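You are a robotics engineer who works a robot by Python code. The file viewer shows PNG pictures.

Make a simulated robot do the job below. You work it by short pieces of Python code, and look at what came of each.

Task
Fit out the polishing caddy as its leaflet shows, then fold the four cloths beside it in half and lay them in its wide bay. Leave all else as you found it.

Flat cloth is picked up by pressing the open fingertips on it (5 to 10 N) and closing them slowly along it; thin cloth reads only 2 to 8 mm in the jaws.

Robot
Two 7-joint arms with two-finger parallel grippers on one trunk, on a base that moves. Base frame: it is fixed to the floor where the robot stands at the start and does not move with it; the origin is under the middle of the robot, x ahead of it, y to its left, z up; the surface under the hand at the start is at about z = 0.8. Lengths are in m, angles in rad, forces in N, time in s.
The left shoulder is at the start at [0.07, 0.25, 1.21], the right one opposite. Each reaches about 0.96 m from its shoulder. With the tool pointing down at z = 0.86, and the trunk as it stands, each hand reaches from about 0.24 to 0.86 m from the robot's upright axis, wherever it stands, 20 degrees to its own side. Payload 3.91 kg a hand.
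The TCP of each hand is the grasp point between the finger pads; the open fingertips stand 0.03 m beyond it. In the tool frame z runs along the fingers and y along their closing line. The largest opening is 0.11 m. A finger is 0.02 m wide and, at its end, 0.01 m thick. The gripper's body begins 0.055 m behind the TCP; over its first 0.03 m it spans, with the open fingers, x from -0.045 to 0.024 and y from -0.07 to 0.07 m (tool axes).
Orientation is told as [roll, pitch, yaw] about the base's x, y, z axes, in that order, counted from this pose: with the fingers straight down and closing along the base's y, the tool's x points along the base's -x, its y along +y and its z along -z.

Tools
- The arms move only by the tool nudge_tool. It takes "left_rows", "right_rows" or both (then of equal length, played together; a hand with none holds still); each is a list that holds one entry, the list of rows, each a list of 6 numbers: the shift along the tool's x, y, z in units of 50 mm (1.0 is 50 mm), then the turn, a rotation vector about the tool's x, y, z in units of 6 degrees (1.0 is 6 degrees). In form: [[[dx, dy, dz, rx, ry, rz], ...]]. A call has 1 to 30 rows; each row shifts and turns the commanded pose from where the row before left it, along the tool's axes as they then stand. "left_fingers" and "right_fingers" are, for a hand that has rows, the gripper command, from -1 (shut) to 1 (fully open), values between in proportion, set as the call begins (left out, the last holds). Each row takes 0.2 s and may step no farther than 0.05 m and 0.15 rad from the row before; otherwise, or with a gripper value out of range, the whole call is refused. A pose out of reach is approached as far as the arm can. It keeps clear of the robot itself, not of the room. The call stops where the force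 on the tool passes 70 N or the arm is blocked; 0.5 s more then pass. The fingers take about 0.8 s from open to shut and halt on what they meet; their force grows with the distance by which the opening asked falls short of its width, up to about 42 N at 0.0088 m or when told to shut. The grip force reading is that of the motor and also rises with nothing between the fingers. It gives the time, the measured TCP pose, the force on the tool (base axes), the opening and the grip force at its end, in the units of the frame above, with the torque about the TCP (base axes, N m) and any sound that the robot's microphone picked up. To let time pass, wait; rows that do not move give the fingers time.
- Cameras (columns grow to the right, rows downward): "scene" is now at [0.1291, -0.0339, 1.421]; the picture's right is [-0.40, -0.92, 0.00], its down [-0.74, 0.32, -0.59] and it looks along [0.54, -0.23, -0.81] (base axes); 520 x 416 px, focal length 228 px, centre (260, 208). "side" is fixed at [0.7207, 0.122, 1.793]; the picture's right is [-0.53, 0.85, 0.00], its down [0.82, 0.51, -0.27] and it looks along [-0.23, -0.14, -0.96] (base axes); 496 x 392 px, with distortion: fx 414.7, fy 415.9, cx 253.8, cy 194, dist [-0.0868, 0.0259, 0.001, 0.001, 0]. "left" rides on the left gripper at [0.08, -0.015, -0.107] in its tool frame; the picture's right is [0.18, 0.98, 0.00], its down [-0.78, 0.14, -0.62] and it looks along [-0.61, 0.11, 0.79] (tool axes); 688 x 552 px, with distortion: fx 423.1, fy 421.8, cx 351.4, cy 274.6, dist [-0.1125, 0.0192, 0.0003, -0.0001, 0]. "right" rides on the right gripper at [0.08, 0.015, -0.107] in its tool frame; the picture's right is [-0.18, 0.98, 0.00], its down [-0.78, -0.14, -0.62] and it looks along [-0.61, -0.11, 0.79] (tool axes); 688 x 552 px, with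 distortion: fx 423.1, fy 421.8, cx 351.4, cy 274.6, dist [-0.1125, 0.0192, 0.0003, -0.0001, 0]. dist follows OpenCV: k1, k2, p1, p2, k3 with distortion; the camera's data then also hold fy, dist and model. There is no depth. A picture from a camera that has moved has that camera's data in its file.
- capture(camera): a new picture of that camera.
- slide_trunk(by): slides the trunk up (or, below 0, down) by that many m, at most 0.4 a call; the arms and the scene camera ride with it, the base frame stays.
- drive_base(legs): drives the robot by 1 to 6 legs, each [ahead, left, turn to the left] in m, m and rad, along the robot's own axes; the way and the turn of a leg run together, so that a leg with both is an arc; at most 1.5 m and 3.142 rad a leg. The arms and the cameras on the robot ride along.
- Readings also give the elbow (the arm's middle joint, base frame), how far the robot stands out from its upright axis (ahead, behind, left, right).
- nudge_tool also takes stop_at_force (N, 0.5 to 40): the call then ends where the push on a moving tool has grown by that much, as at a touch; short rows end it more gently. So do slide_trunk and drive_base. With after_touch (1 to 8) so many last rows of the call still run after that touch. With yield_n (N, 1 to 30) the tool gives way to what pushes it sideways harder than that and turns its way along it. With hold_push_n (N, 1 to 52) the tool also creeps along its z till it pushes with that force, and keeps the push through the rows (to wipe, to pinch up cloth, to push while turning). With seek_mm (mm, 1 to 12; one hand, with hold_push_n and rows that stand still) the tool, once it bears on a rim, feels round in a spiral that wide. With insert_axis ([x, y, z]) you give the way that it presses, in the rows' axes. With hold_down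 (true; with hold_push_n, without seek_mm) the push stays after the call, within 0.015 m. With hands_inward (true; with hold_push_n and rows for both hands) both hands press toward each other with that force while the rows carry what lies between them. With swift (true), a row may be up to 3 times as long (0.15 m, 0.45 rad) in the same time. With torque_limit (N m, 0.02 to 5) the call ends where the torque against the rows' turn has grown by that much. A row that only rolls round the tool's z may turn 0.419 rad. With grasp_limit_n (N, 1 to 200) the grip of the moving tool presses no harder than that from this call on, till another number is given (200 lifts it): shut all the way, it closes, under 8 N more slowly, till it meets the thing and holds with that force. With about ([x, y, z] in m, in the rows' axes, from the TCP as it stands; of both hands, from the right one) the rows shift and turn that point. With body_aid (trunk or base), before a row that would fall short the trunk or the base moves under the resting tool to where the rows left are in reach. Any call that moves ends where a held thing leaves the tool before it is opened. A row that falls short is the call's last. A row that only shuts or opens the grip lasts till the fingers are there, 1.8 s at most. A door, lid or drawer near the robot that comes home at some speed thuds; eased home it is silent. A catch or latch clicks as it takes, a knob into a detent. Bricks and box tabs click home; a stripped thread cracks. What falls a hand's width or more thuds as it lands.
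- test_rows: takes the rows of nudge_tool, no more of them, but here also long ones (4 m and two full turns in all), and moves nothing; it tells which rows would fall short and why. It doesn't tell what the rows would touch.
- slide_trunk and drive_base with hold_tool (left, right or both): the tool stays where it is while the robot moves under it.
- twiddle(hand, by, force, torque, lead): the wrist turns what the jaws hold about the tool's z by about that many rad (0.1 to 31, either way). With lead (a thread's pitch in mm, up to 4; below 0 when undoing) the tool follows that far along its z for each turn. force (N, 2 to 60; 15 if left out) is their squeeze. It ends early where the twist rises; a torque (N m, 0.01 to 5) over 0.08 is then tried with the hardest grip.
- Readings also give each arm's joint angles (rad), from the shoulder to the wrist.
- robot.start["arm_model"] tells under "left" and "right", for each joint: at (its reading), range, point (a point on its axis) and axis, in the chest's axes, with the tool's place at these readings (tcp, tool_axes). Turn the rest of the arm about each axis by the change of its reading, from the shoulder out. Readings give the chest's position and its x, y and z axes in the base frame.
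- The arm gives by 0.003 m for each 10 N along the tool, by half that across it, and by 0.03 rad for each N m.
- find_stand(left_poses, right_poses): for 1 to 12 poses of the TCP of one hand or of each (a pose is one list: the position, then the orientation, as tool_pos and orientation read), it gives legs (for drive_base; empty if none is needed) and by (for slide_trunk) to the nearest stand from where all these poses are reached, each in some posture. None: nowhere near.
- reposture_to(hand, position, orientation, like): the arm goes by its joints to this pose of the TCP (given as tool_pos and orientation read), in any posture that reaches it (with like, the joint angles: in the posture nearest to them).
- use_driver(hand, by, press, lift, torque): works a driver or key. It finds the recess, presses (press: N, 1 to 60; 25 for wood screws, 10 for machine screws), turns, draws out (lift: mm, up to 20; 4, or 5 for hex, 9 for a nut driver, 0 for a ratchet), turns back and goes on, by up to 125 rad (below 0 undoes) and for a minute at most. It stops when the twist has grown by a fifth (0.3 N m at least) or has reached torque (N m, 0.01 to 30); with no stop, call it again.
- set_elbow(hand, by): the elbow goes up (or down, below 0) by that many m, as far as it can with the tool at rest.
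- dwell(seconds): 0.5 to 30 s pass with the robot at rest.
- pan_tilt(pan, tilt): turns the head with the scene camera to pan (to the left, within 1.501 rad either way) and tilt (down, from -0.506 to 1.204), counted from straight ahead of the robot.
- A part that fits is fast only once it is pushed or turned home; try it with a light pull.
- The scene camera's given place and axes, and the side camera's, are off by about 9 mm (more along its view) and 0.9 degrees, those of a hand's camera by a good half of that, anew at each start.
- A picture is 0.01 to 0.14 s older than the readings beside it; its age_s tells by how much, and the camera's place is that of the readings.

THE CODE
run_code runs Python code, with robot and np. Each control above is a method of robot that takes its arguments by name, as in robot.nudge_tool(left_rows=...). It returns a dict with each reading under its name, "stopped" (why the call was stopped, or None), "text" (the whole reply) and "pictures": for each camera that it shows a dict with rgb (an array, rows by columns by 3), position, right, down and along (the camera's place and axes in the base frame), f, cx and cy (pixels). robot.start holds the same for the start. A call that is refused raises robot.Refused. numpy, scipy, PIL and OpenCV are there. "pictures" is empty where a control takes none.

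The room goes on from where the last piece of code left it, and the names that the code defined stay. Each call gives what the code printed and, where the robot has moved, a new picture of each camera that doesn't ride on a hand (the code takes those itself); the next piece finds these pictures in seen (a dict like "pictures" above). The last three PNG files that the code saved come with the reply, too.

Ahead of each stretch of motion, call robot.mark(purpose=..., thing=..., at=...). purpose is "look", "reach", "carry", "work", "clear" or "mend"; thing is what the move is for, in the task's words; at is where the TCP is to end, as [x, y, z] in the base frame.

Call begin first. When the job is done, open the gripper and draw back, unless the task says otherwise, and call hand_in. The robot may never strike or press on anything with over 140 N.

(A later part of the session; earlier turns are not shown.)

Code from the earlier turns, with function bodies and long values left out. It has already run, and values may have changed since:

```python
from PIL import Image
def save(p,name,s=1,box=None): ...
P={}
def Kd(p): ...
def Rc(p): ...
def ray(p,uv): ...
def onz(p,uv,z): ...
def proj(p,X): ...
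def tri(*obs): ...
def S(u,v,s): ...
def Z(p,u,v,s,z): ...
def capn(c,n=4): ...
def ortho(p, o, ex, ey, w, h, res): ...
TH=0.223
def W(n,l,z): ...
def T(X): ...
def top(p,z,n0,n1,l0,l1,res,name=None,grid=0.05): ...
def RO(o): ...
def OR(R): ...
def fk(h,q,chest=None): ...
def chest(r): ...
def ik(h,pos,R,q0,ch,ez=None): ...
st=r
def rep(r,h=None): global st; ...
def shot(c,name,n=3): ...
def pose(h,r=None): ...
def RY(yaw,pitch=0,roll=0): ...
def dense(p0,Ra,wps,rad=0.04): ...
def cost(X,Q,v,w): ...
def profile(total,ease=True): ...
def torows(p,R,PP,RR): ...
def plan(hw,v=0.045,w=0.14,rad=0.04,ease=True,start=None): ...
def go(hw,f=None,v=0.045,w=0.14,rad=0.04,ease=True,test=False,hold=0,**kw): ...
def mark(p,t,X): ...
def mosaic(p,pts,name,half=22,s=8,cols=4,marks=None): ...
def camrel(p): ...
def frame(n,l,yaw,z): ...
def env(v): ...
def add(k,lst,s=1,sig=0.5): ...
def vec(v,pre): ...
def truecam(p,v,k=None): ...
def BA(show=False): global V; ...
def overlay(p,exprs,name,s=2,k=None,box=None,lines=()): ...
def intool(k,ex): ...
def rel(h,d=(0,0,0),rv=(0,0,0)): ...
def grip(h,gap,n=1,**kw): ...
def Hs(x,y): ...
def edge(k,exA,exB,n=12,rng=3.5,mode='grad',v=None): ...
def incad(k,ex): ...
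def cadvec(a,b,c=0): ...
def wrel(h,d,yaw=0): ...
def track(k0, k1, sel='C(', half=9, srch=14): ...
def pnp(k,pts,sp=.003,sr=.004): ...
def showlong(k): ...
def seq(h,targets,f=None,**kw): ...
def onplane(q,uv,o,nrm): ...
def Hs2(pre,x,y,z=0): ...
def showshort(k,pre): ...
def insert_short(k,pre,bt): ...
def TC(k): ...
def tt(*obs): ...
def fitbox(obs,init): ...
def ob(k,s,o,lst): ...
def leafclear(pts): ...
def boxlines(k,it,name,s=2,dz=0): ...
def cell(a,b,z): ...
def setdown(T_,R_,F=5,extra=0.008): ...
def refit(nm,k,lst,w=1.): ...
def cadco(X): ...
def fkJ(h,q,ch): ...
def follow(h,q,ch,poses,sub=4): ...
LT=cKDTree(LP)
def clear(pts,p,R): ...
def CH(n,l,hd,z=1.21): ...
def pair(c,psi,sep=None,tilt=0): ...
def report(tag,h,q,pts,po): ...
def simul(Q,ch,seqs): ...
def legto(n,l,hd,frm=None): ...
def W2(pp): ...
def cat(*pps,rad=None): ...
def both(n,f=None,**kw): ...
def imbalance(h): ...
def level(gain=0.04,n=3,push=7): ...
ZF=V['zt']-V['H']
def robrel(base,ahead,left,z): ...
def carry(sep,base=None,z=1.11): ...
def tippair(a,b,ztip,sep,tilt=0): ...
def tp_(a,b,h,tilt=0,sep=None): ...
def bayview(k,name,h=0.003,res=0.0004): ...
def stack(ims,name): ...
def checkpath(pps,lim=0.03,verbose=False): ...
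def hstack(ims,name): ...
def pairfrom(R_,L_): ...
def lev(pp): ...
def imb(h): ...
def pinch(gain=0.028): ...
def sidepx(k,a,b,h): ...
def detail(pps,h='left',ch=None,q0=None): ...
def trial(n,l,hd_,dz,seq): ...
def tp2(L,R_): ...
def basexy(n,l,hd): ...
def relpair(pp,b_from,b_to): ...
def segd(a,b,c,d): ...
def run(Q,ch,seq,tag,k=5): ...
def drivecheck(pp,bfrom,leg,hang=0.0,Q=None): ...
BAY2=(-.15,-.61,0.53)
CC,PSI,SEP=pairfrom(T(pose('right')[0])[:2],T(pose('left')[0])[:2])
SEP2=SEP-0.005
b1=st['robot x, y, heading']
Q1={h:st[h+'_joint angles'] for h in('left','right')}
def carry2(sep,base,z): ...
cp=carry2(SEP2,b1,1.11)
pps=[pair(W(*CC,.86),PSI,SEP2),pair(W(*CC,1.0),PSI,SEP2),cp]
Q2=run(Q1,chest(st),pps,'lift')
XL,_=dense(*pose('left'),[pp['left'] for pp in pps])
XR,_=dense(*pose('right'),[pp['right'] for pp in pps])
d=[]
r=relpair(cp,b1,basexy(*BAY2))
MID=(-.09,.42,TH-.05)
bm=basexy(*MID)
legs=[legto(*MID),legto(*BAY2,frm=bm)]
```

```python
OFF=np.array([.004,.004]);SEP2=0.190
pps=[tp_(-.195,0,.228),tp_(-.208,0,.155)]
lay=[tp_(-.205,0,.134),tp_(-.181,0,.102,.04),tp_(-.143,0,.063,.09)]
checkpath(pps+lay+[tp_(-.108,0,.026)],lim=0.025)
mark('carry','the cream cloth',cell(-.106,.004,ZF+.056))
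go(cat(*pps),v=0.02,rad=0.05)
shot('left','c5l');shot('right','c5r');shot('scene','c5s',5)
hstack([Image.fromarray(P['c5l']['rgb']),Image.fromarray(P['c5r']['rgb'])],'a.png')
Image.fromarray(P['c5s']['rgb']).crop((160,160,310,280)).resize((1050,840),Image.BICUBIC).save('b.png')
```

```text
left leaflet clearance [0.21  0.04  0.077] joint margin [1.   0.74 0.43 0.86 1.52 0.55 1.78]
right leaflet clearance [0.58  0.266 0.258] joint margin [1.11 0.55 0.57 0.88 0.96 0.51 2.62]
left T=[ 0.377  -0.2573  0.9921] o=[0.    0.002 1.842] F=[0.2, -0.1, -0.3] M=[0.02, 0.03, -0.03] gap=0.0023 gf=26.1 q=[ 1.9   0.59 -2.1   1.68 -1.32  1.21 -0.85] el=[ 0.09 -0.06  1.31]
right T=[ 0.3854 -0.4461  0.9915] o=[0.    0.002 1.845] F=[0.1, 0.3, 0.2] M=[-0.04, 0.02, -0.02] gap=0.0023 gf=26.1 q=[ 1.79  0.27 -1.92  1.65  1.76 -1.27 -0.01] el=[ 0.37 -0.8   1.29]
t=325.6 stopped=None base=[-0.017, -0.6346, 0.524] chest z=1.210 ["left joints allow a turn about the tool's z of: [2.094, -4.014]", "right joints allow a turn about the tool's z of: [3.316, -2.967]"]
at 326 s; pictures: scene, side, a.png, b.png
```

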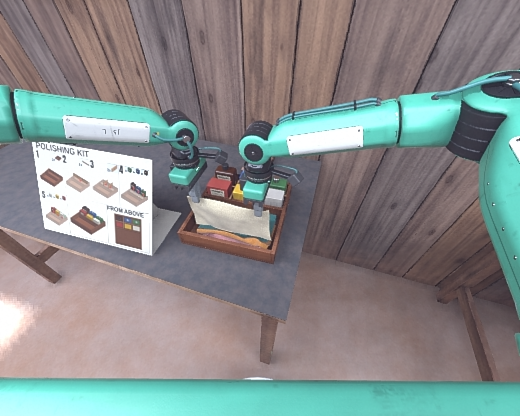

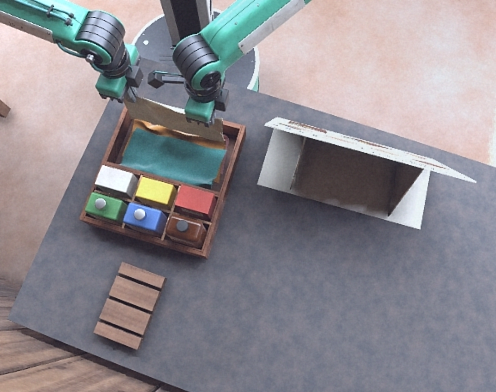

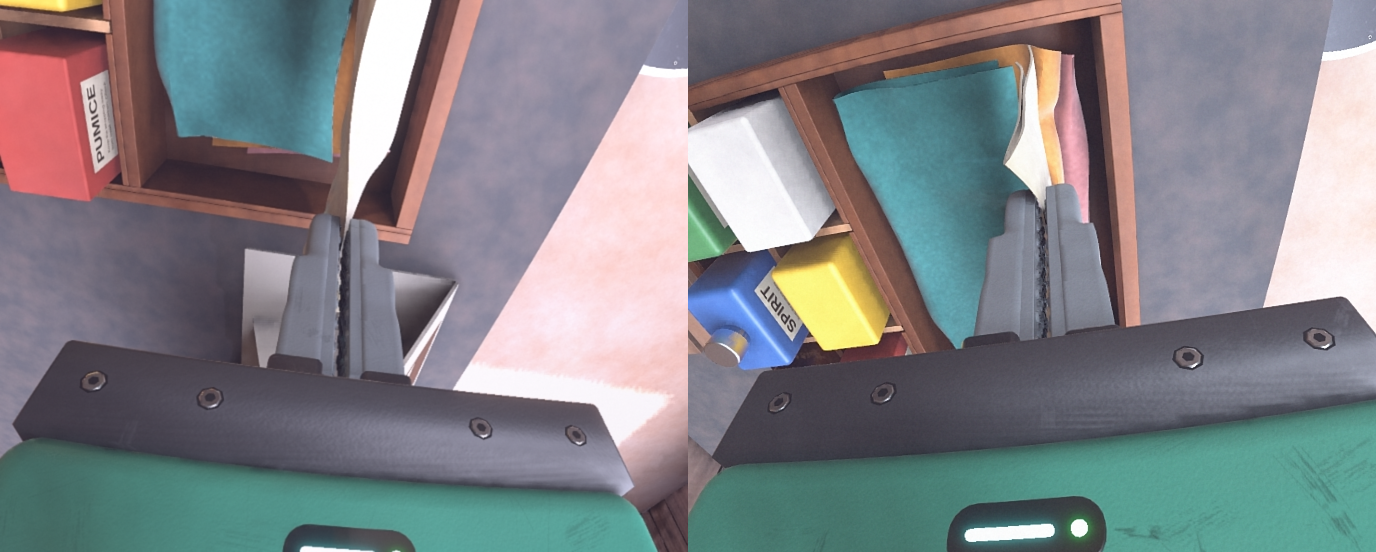

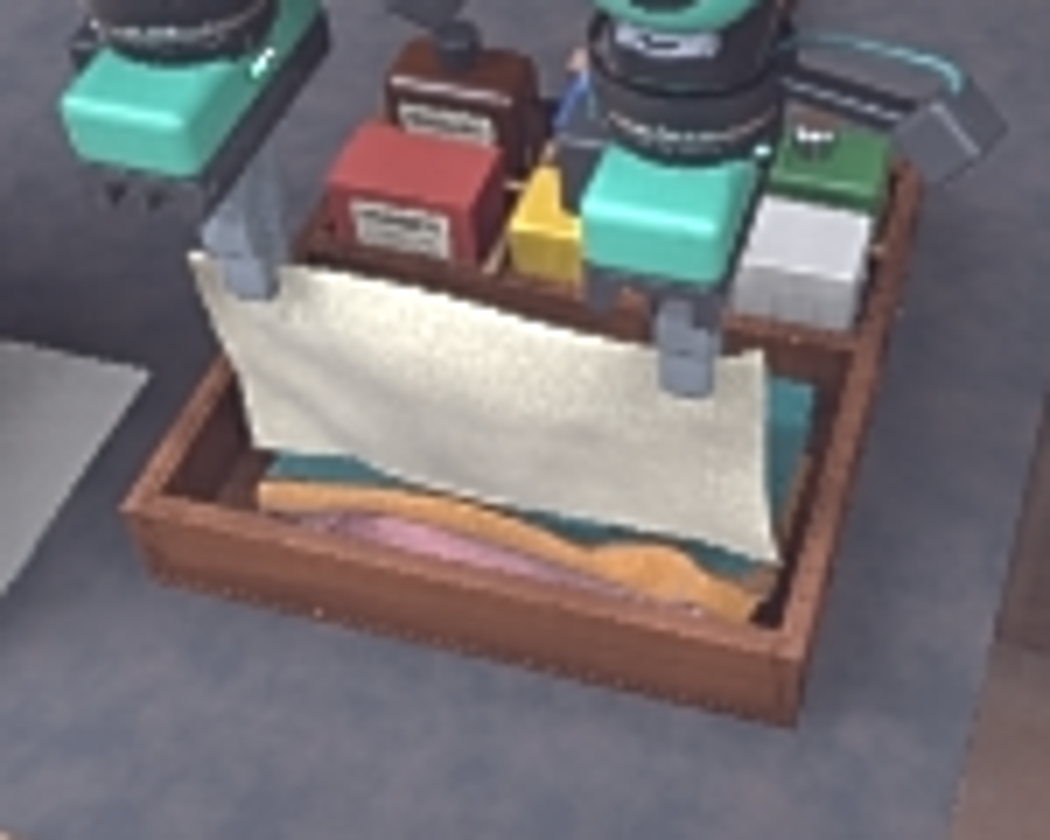

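```python
lay=[tp_(-.214,0,.136),tp_(-.189,0,.103,.04),tp_(-.150,0,.066,.08),tp_(-.128,0,.049,.07)]
go(cat(*lay),v=0.012,rad=0.03)
shot('left','c6l');shot('right','c6r');shot('scene','c6s',5)
hstack([Image.fromarray(P['c6l']['rgb']),Image.fromarray(P['c6r']['rgb'])],'a.png')
Image.fromarray(P['c6s']['rgb']).crop((160,160,310,280)).resize((1050,840),Image.BICUBIC).save('b.png')
stack([bayview('c6l',None,0.025),bayview('c6r',None,0.025)],'c.png')
```

```text
left T=[ 0.4594 -0.2517  0.8852] o=[0.068 0.    1.838] F=[0.4, -0.2, 0.6] M=[0.04, 0.03, -0.03] gap=0.0023 gf=26.2 q=[ 1.65  0.38 -2.1   1.23 -1.28  1.19 -1.07] el=[ 0.16 -0.12  1.23]
right T=[ 0.4685 -0.4417  0.8857] o=[0.069 0.002 1.839] F=[-0.4, 0.1, 0.1] M=[-0.03, -0.06, -0.02] gap=0.0023 gf=25.7 q=[ 1.58  0.21 -1.95  1.28  1.76 -1.24 -0.3 ] el=[ 0.38 -0.78  1.2 ]
t=329.1 stopped=None base=[-0.017, -0.6346, 0.524] chest z=1.209 ["left joints allow a turn about the tool's z of: [1.92, -4.189]", "right joints allow a turn about the tool's z of: [3.491, -2.618]"]
at 329 s; pictures: scene, side, a.png, b.png, c.png
```

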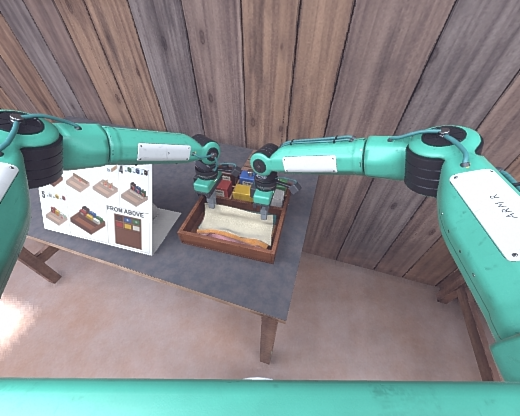

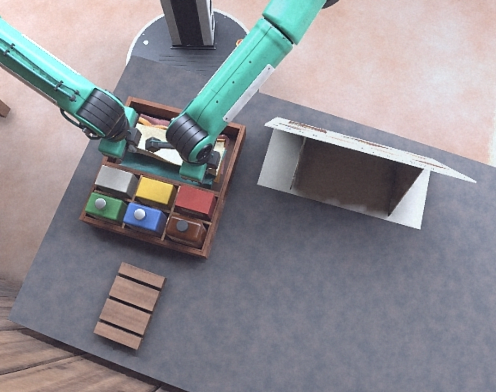

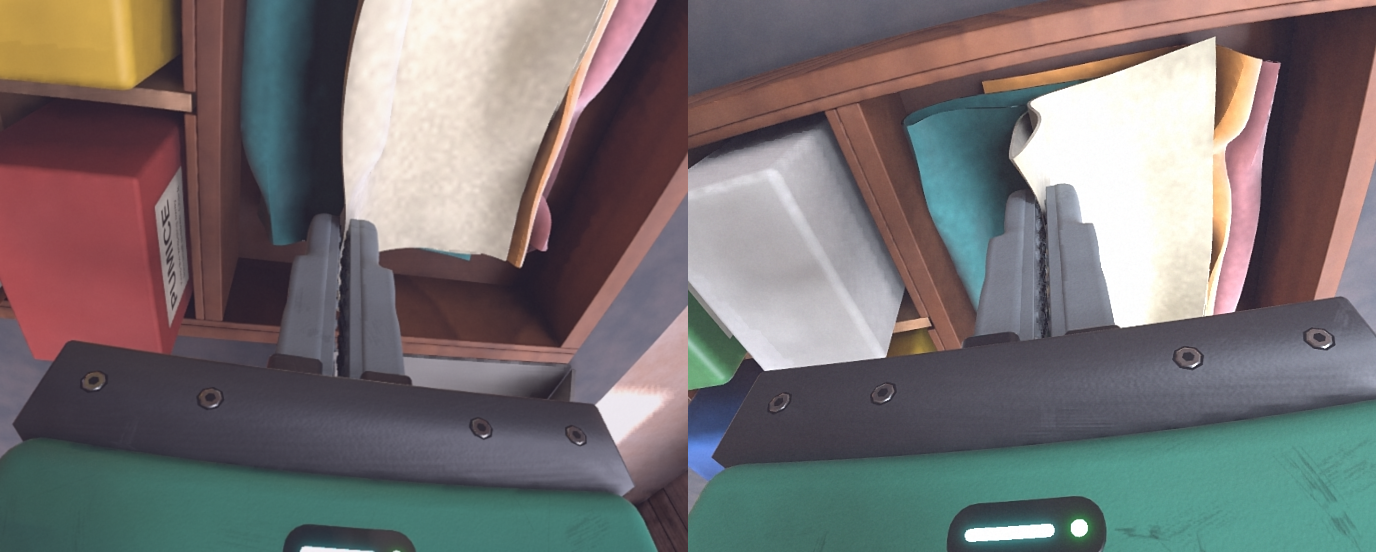

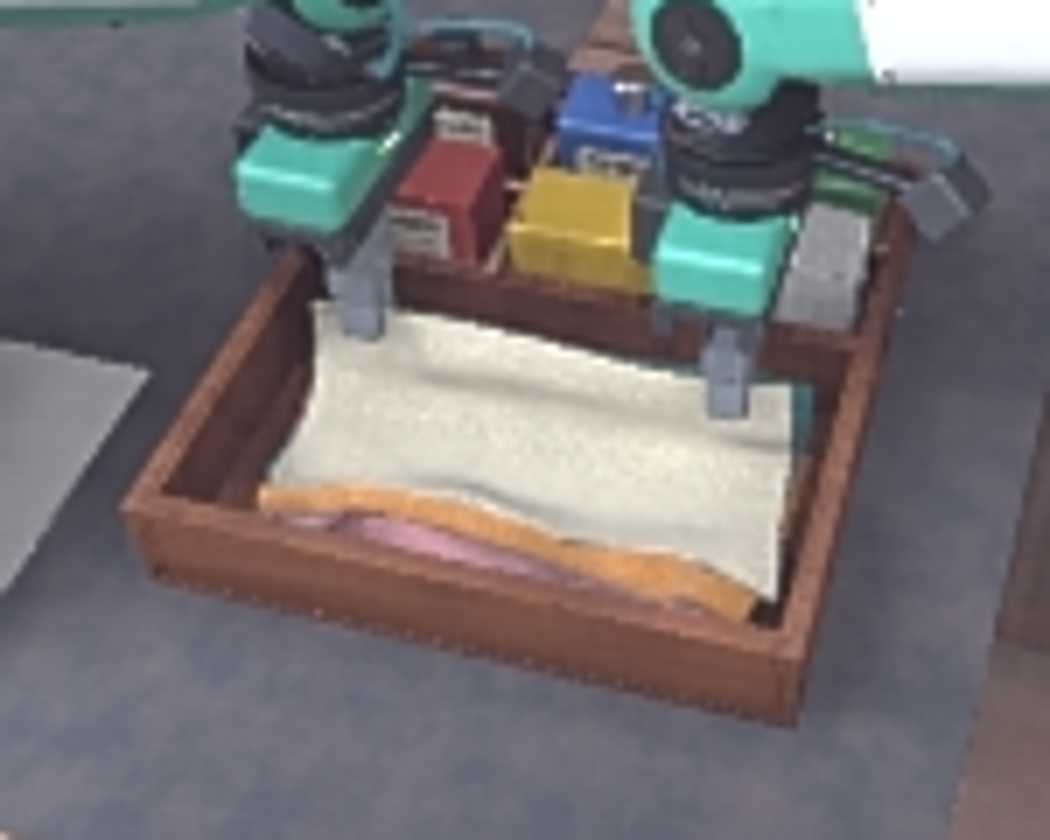

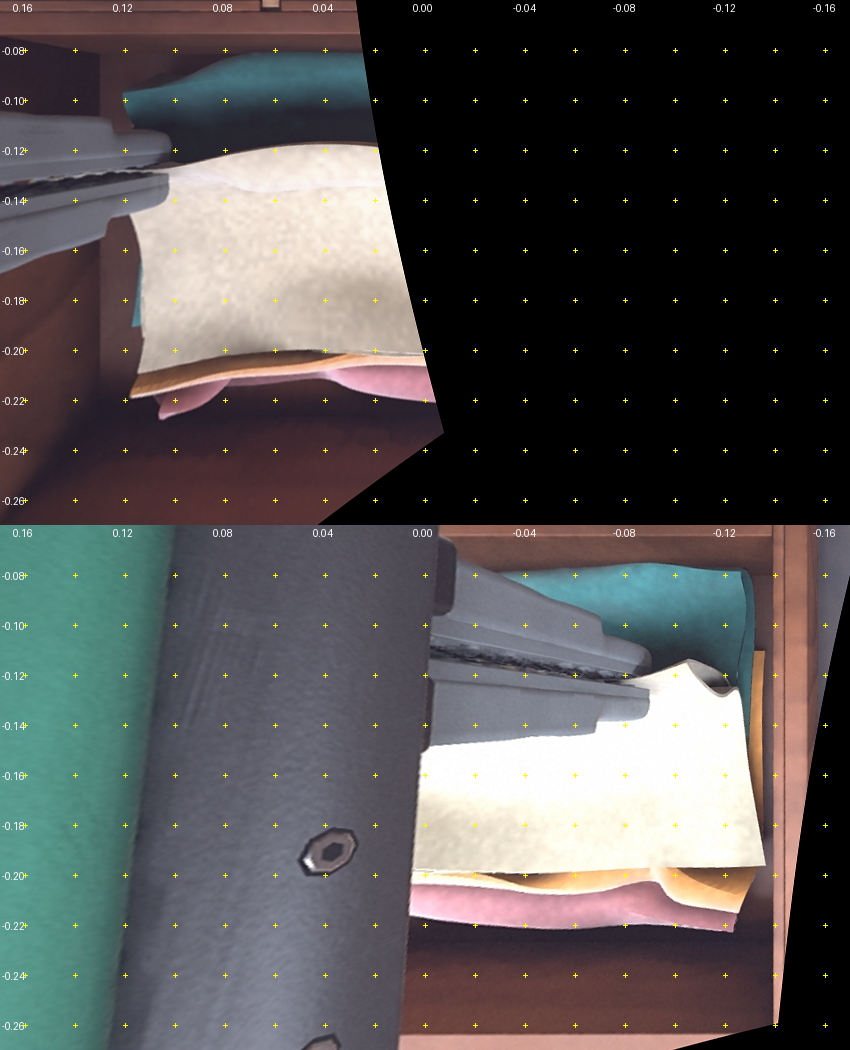

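```python
lay=[tp2((-.113,.036,.02),(-.108,.037,.02)),tp2((-.110,.026,0),(-.104,.026,0))]
checkpath(lay,lim=0.02)
go(cat(*lay),v=0.011,rad=0.01,stop_at_force=8)
shot('left','c7l');shot('right','c7r');shot('scene','c7s',5)
hstack([Image.fromarray(P['c7l']['rgb']),Image.fromarray(P['c7r']['rgb'])],'a.png')
Image.fromarray(P['c7s']['rgb']).crop((160,160,310,280)).resize((1050,840),Image.BICUBIC).save('b.png')
```

```text
left leaflet clearance [0.21  0.039 0.081] joint margin [1.32 0.75 0.46 1.13 1.54 0.81 1.92]
right leaflet clearance [0.58  0.269 0.268] joint margin [1.4  0.59 0.59 1.17 1.1  0.77 2.68]
left T=[ 0.475  -0.2515  0.8629] o=[ 0.002 -0.002  1.841] F=[-0.1, -0.4, 0.8] M=[0.07, -0.01, -0.03] gap=0.0023 gf=25.6 q=[ 1.61  0.36 -2.1   1.18 -1.33  1.11 -1.06] el=[ 0.16 -0.12  1.22]
right T=[ 0.4906 -0.4409  0.8624] o=[ 0.003 -0.004  1.838] F=[0.0, 0.1, 0.1] M=[-0.02, 0.02, -0.03] gap=0.0023 gf=25.8 q=[ 1.55  0.19 -1.98  1.22  1.7  -1.17 -0.31] el=[ 0.38 -0.77  1.2 ]
t=330.9 stopped=None base=[-0.017, -0.6346, 0.524] chest z=1.214 ["left joints allow a turn about the tool's z of: [1.92, -4.189]", "right joints allow a turn about the tool's z of: [3.316, -2.618]"]
at 331 s; pictures: scene, side, a.png, b.png
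```

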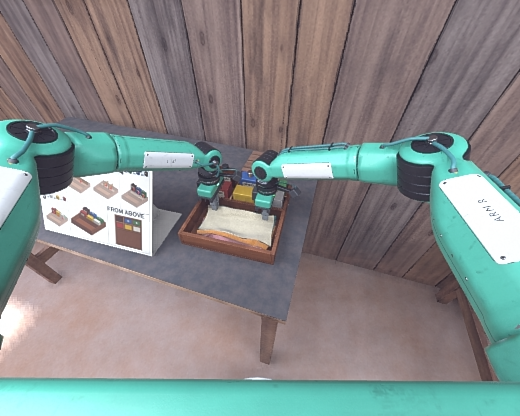

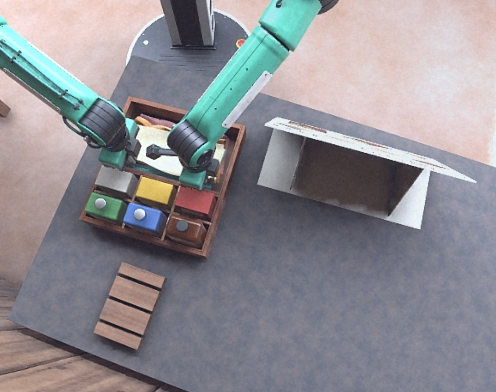

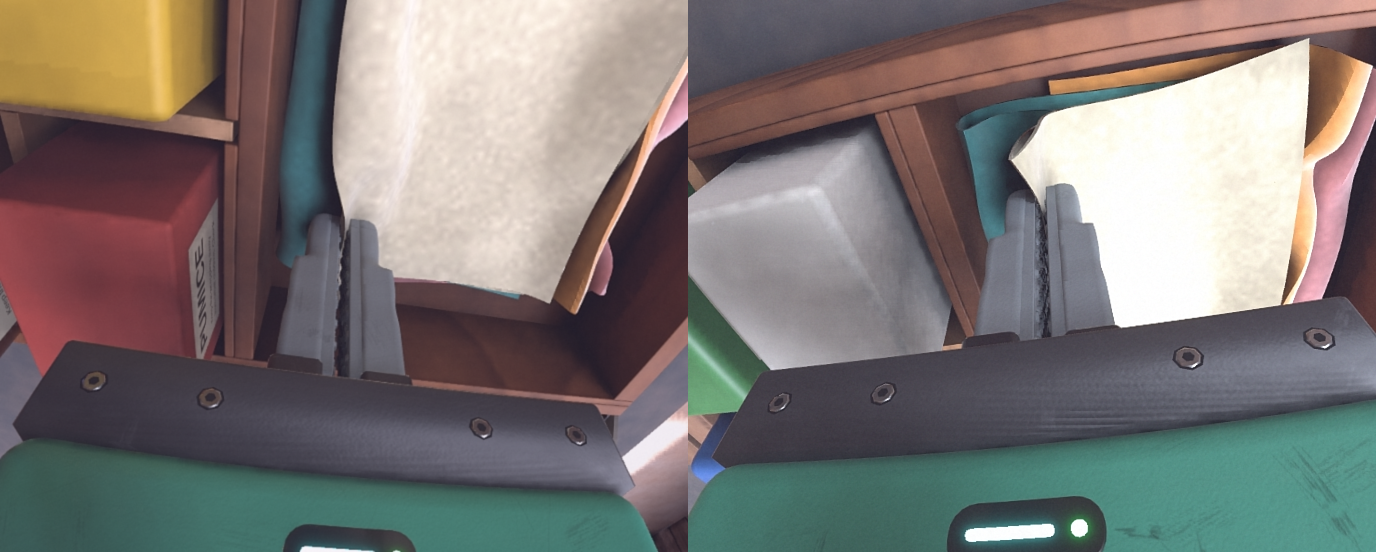

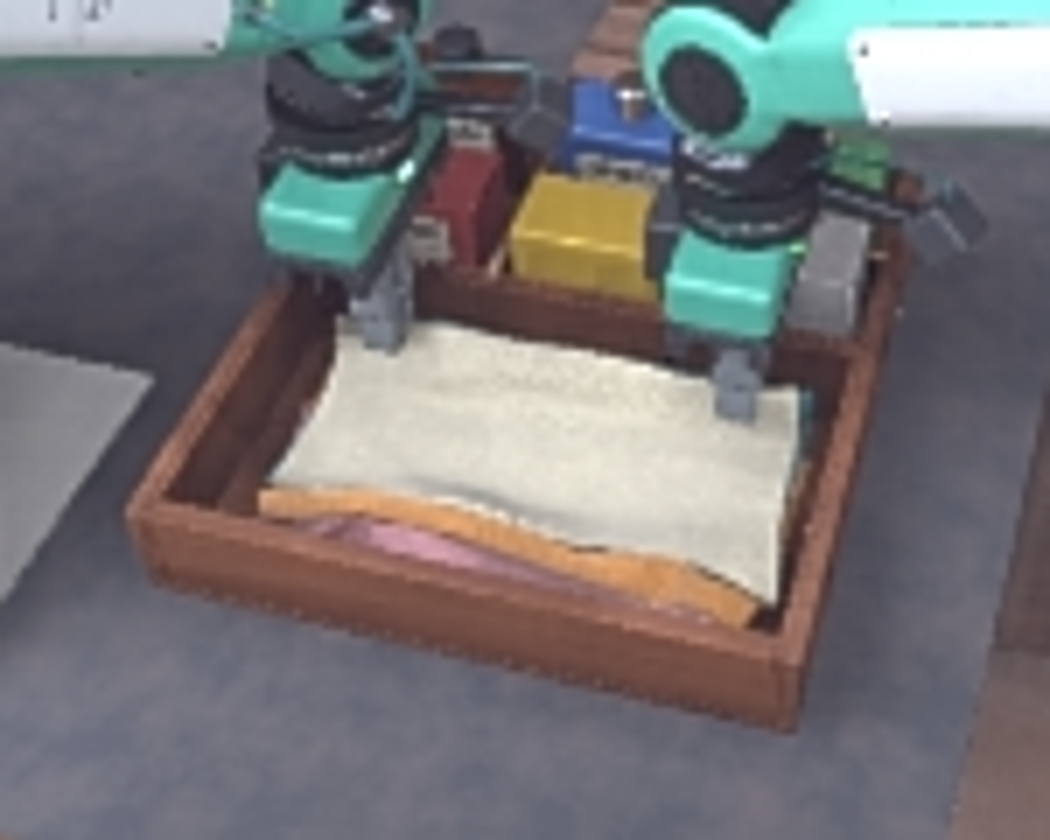

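```python
up=[tp2((-.109,.052,0),(-.103,.052,0)),tp_(-.135,0,.125)]
mark('clear','the cream cloth',(up[-1]['left'][0]+up[-1]['right'][0])/2)
both(2,f=0.015,grasp_limit_n=200)
go(cat(*up),v=0.02,rad=0.02)
shot('left','c8l',6);shot('right','c8r',6);shot('scene','c8s',5)
hstack([Image.fromarray(P['c8l']['rgb']),Image.fromarray(P['c8r']['rgb'])],'a.png')
Image.fromarray(P['c8s']['rgb']).crop((160,160,310,280)).resize((1050,840),Image.BICUBIC).save('b.png')
stack([Image.fromarray(P['c8l']['rgb']).crop((230,90,530,240)).resize((1200,600),Image.BICUBIC),Image.fromarray(P['c8r']['rgb']).crop((230,0,530,150)).resize((1200,600),Image.BICUBIC)],'c.png')
```

```text
left T=[ 0.4751 -0.2511  0.8628] o=[0.002 0.    1.841] F=[-0.2, -0.6, 0.5] M=[0.09, -0.03, -0.01] gap=0.0152 gf=0.0 q=[ 1.61  0.36 -2.1   1.18 -1.33  1.11 -1.06] el=[ 0.16 -0.12  1.22]
right T=[ 0.4904 -0.4405  0.8624] o=[-0.003 -0.005  1.838] F=[0.2, 0.0, 0.6] M=[-0.02, 0.03, 0.0] gap=0.0152 gf=0.0 q=[ 1.55  0.19 -1.98  1.22  1.69 -1.17 -0.3 ] el=[ 0.38 -0.77  1.2 ]
t=331.8 stopped=None base=[-0.0169, -0.6346, 0.524] chest z=1.213 ["left joints allow a turn about the tool's z of: [1.92, -4.189]", "right joints allow a turn about the tool's z of: [3.316, -2.618]"]
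left T=[ 0.45   -0.2522  0.962 ] o=[0.002 0.    1.843] F=[0.2, -0.1, 0.3] M=[0.03, 0.03, 0.0] gap=0.0152 gf=0.1 q=[ 1.79  0.45 -2.09  1.38 -1.28  1.21 -1.  ] el=[ 0.13 -0.1   1.28]
right T=[ 0.4592 -0.4423  0.9624] o=[ 0.007 -0.003  1.845] F=[0.2, 0.0, -0.1] M=[0.0, 0.03, -0.01] gap=0.0152 gf=0.0 q=[ 1.71  0.25 -1.92  1.41  1.76 -1.28 -0.21] el=[ 0.38 -0.79  1.26]
t=333.7 stopped=None base=[-0.0169, -0.6346, 0.524] chest z=1.210 ["left joints allow a turn about the tool's z of: [1.92, -4.189]", "right joints allow a turn about the tool's z of: [3.316, -2.793]"]
at 334 s; pictures: scene, side, a.png, b.png, c.png
```

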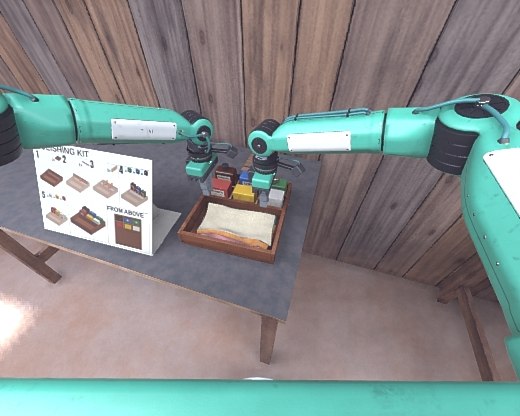

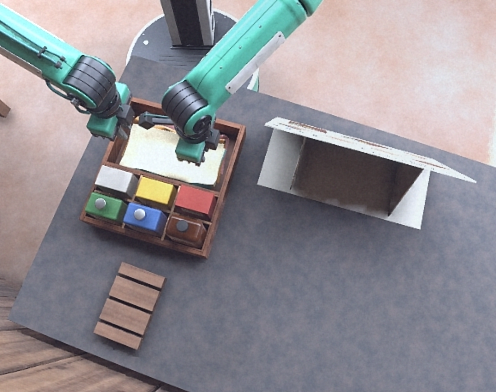

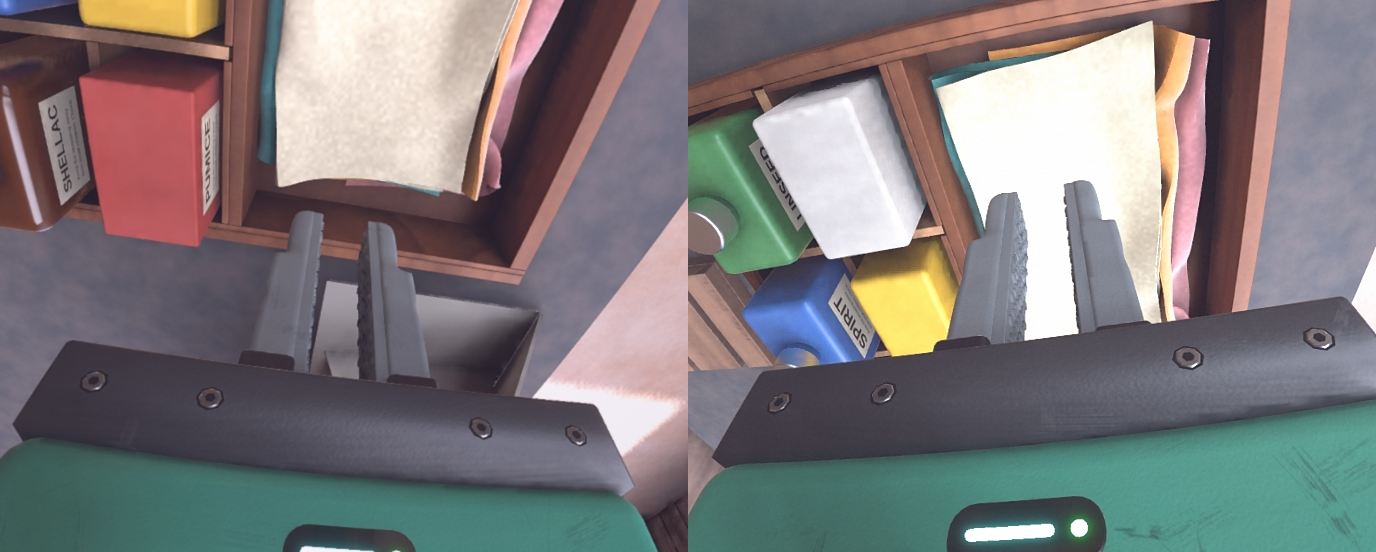

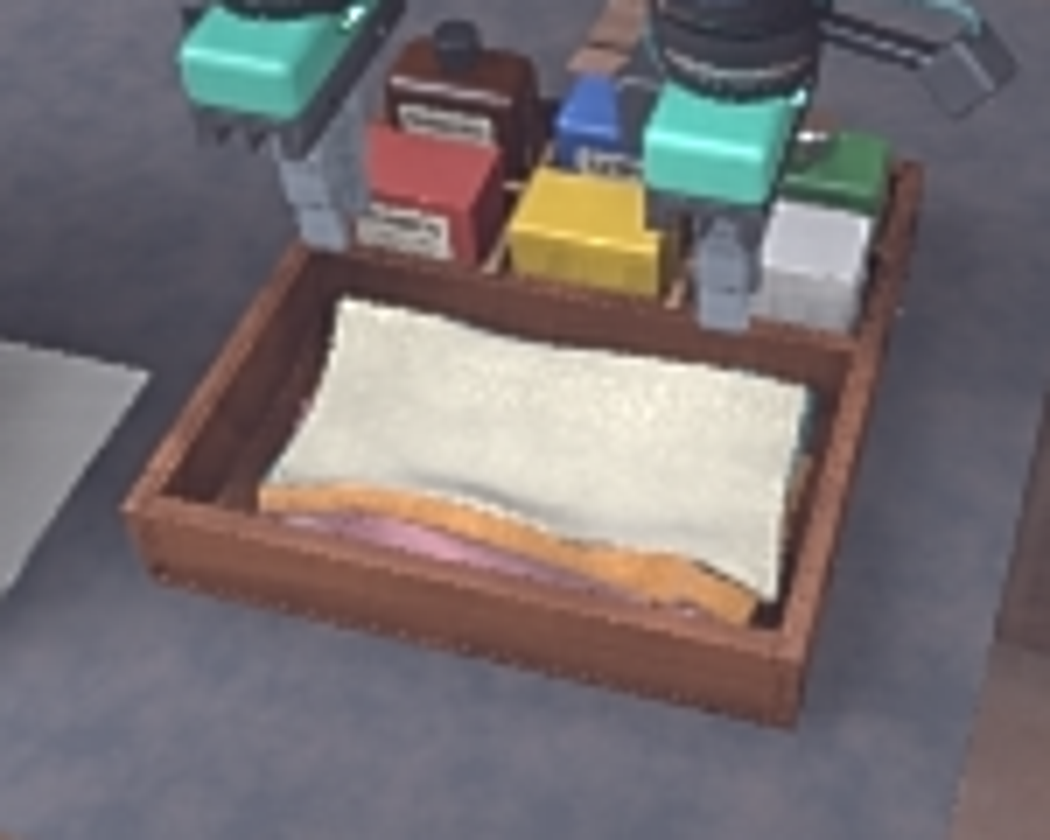

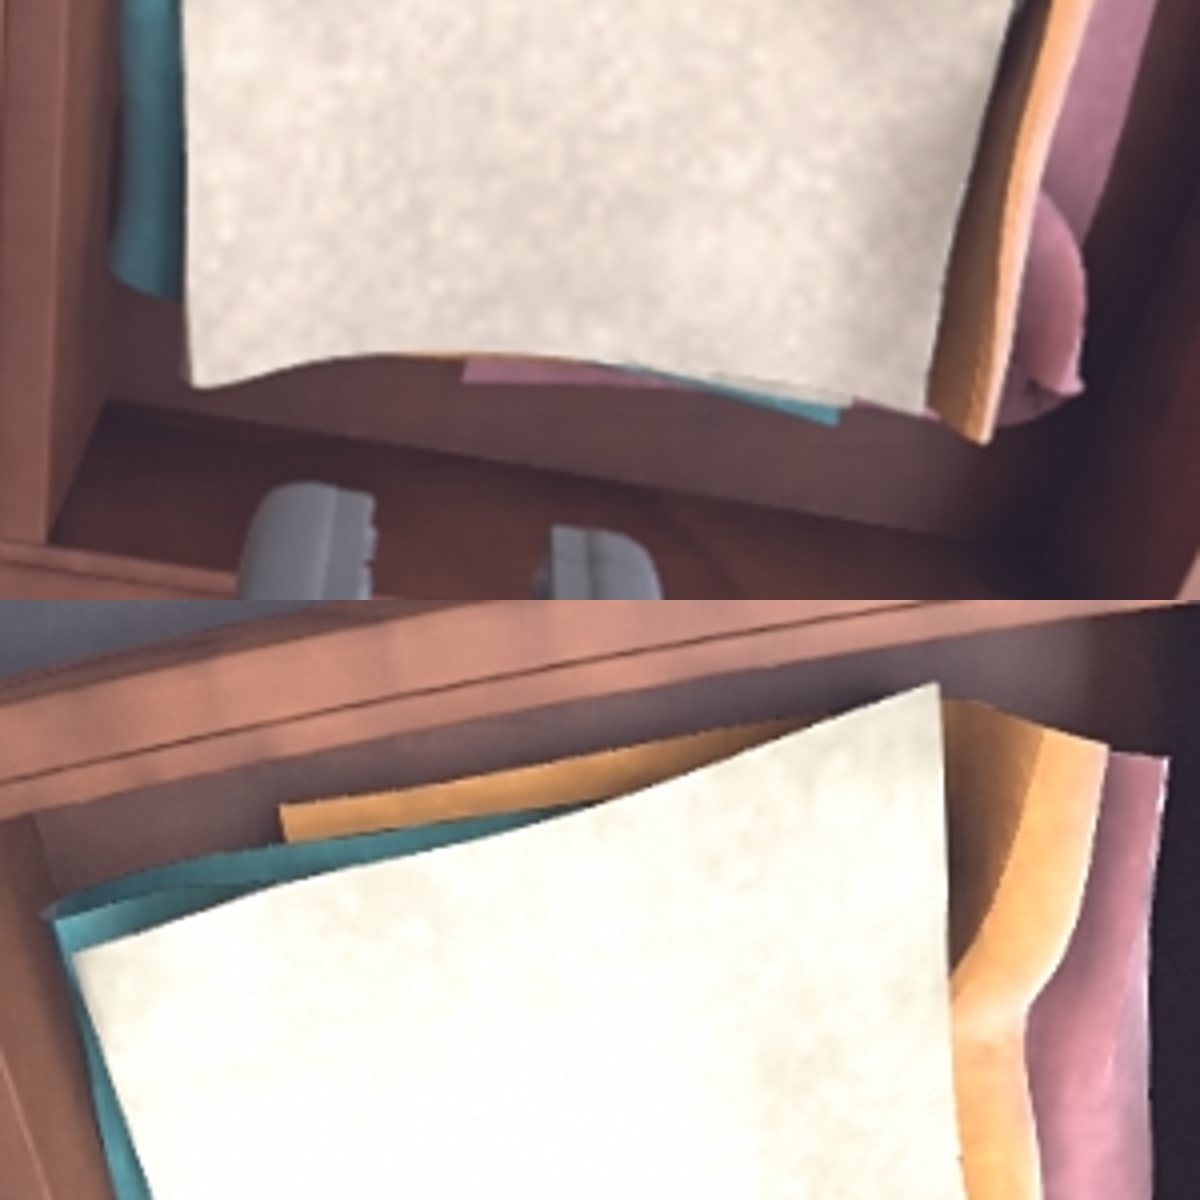

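```python
fin=[tp_(-.30,-.03,.27,0,0.24)]
checkpath(fin)
mark('clear','the polishing caddy',(fin[-1]['left'][0]+fin[-1]['right'][0])/2)
go(cat(*fin),f=0.11,v=0.04)
shot('left','f_l',6);shot('right','f_r',6);shot('scene','f_s',6);shot('side','f_d',6)
hstack([Image.fromarray(P['f_l']['rgb']),Image.fromarray(P['f_r']['rgb'])],'a.png')
Image.fromarray(P['f_d']['rgb']).crop((70,70,290,290)).resize((1100,1100),Image.BICUBIC).save('b.png')
Image.fromarray(P['f_s']['rgb']).crop((20,120,320,280)).resize((1350,720),Image.BICUBIC).save('c.png')
```

```text
left leaflet clearance [0.269 0.091 0.077] joint margin [0.82 0.84 0.48 0.56 1.58 0.65 2.  ]
right leaflet clearance [0.618 0.277 0.267] joint margin [0.97 0.65 0.64 0.54 0.95 0.63 2.78]
left T=[ 0.2846 -0.2661  1.1063] o=[-0.004  0.002  1.841] F=[-0.2, 0.2, -0.2] M=[0.0, -0.03, 0.01] gap=0.1094 gf=0.1 q=[ 2.15  0.76 -2.05  1.97 -1.22  1.36 -0.75] el=[ 0.01 -0.03  1.37]
right T=[ 0.2956 -0.5042  1.1059] o=[-0.007  0.007  1.844] F=[0.0, -0.2, 0.3] M=[0.01, 0.01, 0.0] gap=0.1098 gf=0.0 q=[ 2.    0.4  -1.8   1.98  1.91 -1.38  0.17] el=[ 0.35 -0.86  1.36]
t=335.8 stopped=None base=[-0.0169, -0.6346, 0.524] chest z=1.210 ["left joints allow a turn about the tool's z of: [2.269, -3.84]", "right joints allow a turn about the tool's z of: [3.491, -3.142]"]
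at 336 s; pictures: scene, side, a.png, b.png, c.png
```

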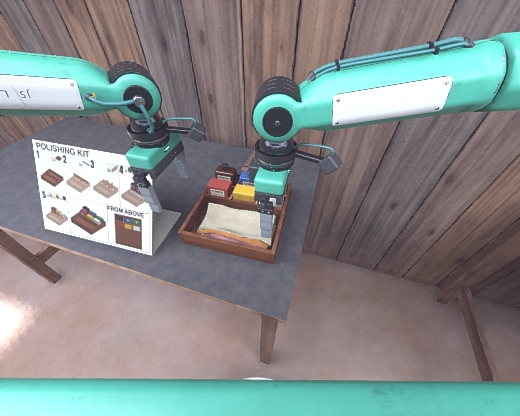

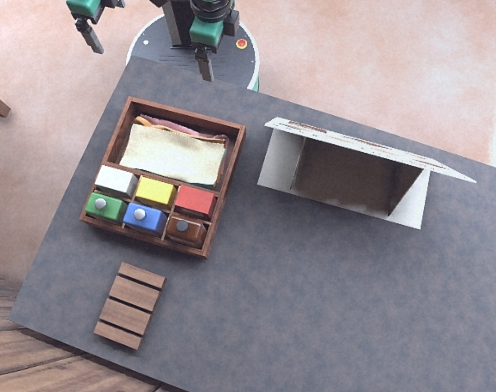

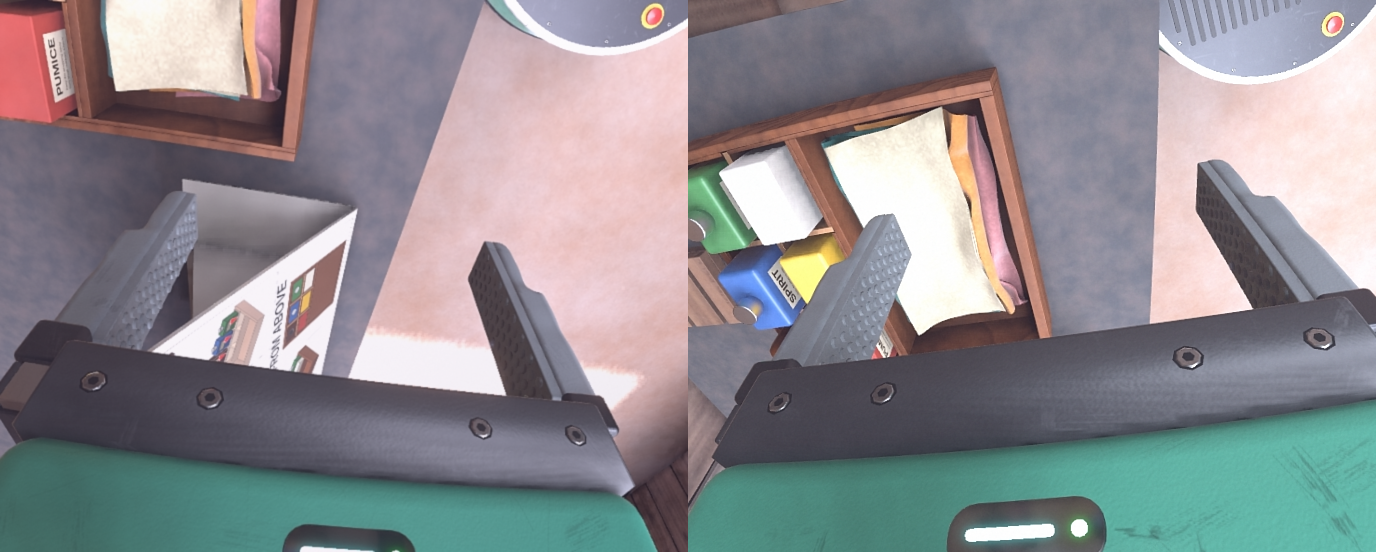

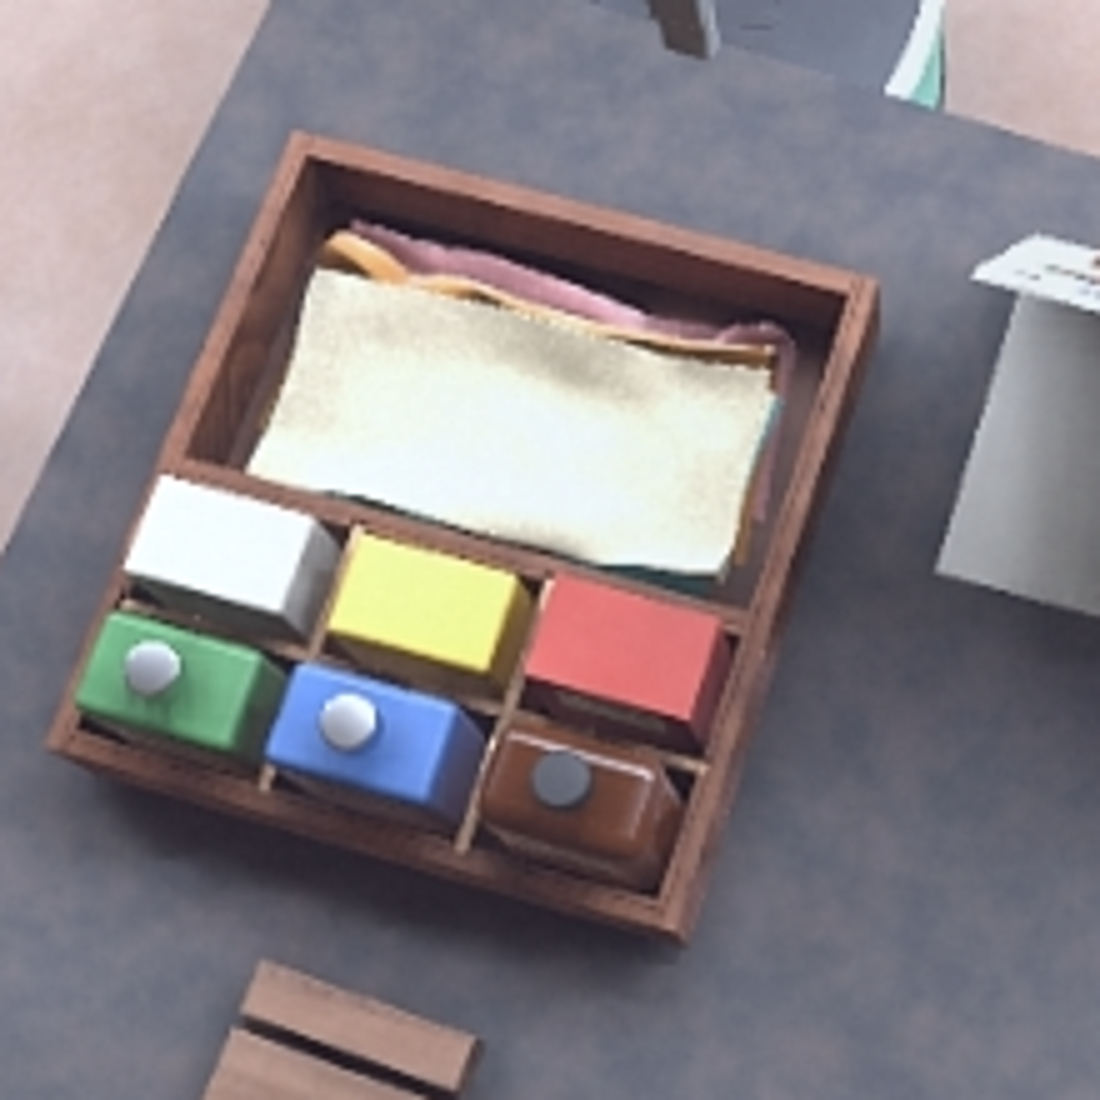

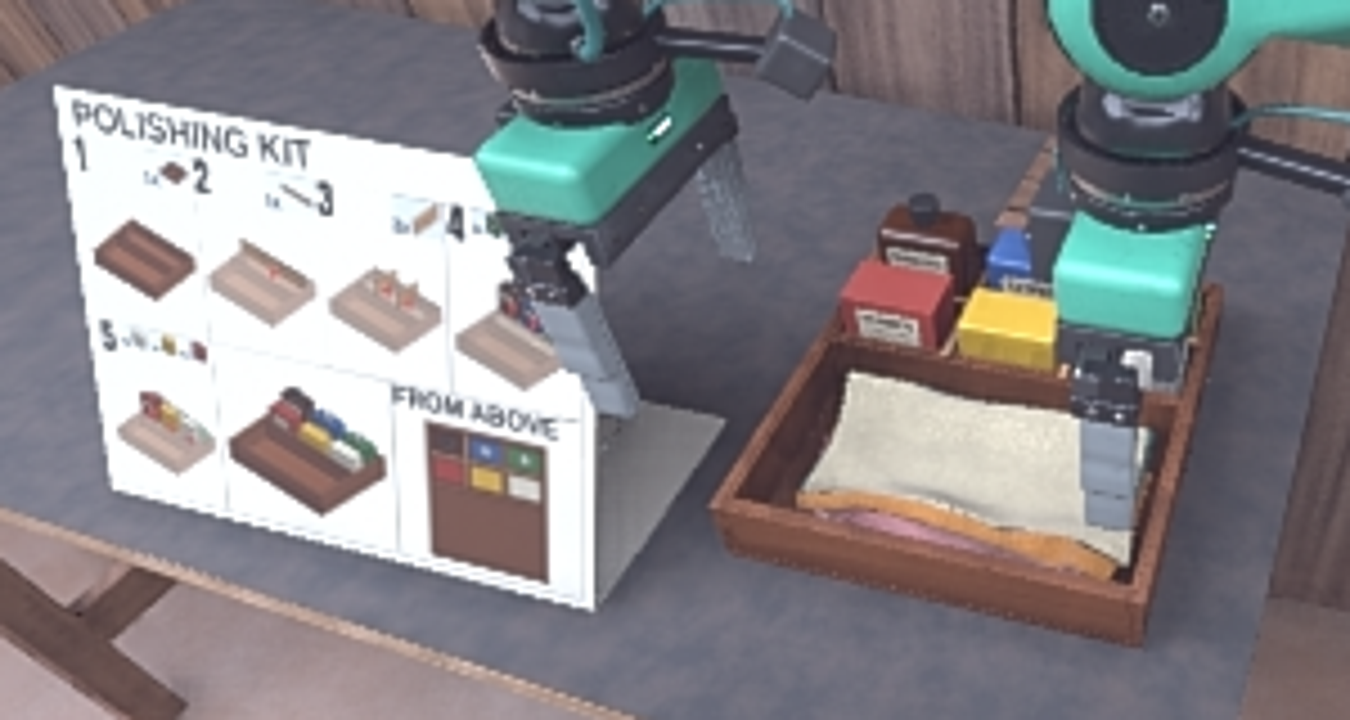

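```python
s0=robot.start['pictures']['side']['rgb'];s1=P['f_d']['rgb']
hstack([Image.fromarray(s0).resize((744,588),Image.BICUBIC),Image.fromarray(s1).resize((744,588),Image.BICUBIC)],'a.png')
hstack([Image.fromarray(P['c0r']['rgb']).crop((0,50,230,380)).rotate(180).resize((690,990),Image.BICUBIC),Image.fromarray(P['f_r']['rgb']).crop((0,60,380,380)).rotate(-90,expand=True).resize((800,950),Image.BICUBIC)],'b.png')
print(list(P.keys()))
def tri2(obs):
    A=np.zeros((3,3));b=np.zeros(3)
    for k,uv in obs:
        q=truecam(P[k],V,None);x0=onz(q,uv,0.8);x1=onz(q,uv,0.9);d=(x1-x0)/np.linalg.norm(x1-x0);M=np.eye(3)-np.outer(d,d);A+=M;b+=M@x0
    return (cadco(np.linalg.solve(A,b))+[0,0,V['H']]).round(3)
print('cream LR',tri2([('c8l',(279,186)),('f_l',(117,90)),('f_r',(920-688,335))]))
print('cream LF',tri2([('c8l',(462,194)),('f_l',(246,96))]))
print('cream RF',tri2([('c8r',(464,21)),('f_r',(942-688,107))]))
print('cream RR',tri2([('c8r',(249,88)),('f_r',(825-688,150))]))
```

```text
['scene', 'left', 'right', 'side', 'scene2', 'scene3', 'scene4', 'r1', 'l1', 's5', 'd1', 'r2', 'd2', 'r3', 'r4', 'r5', 'd5', 'r6', 'r7', 'r8', 's6', 'r9', 'r10', 'r11', 'r12', 'r13', 'r14', 'r15', 'd6', 's7', 'g1', 'l2', 'g2', 'b1', 'b2', 'br1', 'br2', 'w1', 'w2', 'y1', 'y2', 'rd1', 'rd2', 's8', 'd8', 'top1', 's9', 's10', 'pk0', 'pk1r', 'pk1l', 'pk2r', 'pk2l', 'pk3r', 'pk3l', 's11', 'pk4r', 'pk4l', 's12', 'pk5r', 's13', 'pk6r', 'pk6l', 's14', 'pk7r', 'pk7l', 'd9', 'pk8r', 'pk8l', 'd10', 's15', 'pk9r', 'pk9l', 'd11', 'pk10r', 'pk10l', 'd12', 'pk11r', 'pk11l', 'd13', 's16', 'd14', 'o1r', 'o1l', 's17', 'o2l', 'o2r', 'o3l', 'o3r', 's18', 'o4l', 'o4r', 's19', 'o5r', 'd15', 'o6r', 'o6l', 'd16', 'o7r', 'o7l', 'd17', 's20', 't1r', 't1l', 's21', 't0s', 't0d', 't0l', 't1s', 't2l', 't2r', 't3l', 't3r',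 't3s', 't3d', 't4l', 't5l', 't5s', 't6l', 't7l', 't7s', 't7r', 't8l', 't8r', 't8s', 't9l', 't9r', 't9s', 't9d', 't10l', 't10r', 't10s', 't11l', 't11r', 't11s', 't12l', 't12r', 't12s', 't13l', 't13r', 't13s', 'c0l', 'c0r', 'c0s', 'c0d', 'c1l', 'c1r', 'c1s', 'c2l', 'c2r', 'c3l', 'c3r', 'c3s', 'c4l', 'c4r', 'c4s', 'c4d', 'c5l', 'c5r', 'c5s', 'c6l', 'c6r', 'c6s', 'c7l', 'c7r', 'c7s', 'c8l', 'c8r', 'c8s', 'f_l', 'f_r', 'f_s', 'f_d']
cream LR [-0.097  0.125  0.039]
cream LF [-0.209  0.118  0.024]
cream RF [-0.2   -0.13   0.008]
cream RR [-0.08  -0.118  0.022]
at 336 s; pictures: a.png, b.png
```

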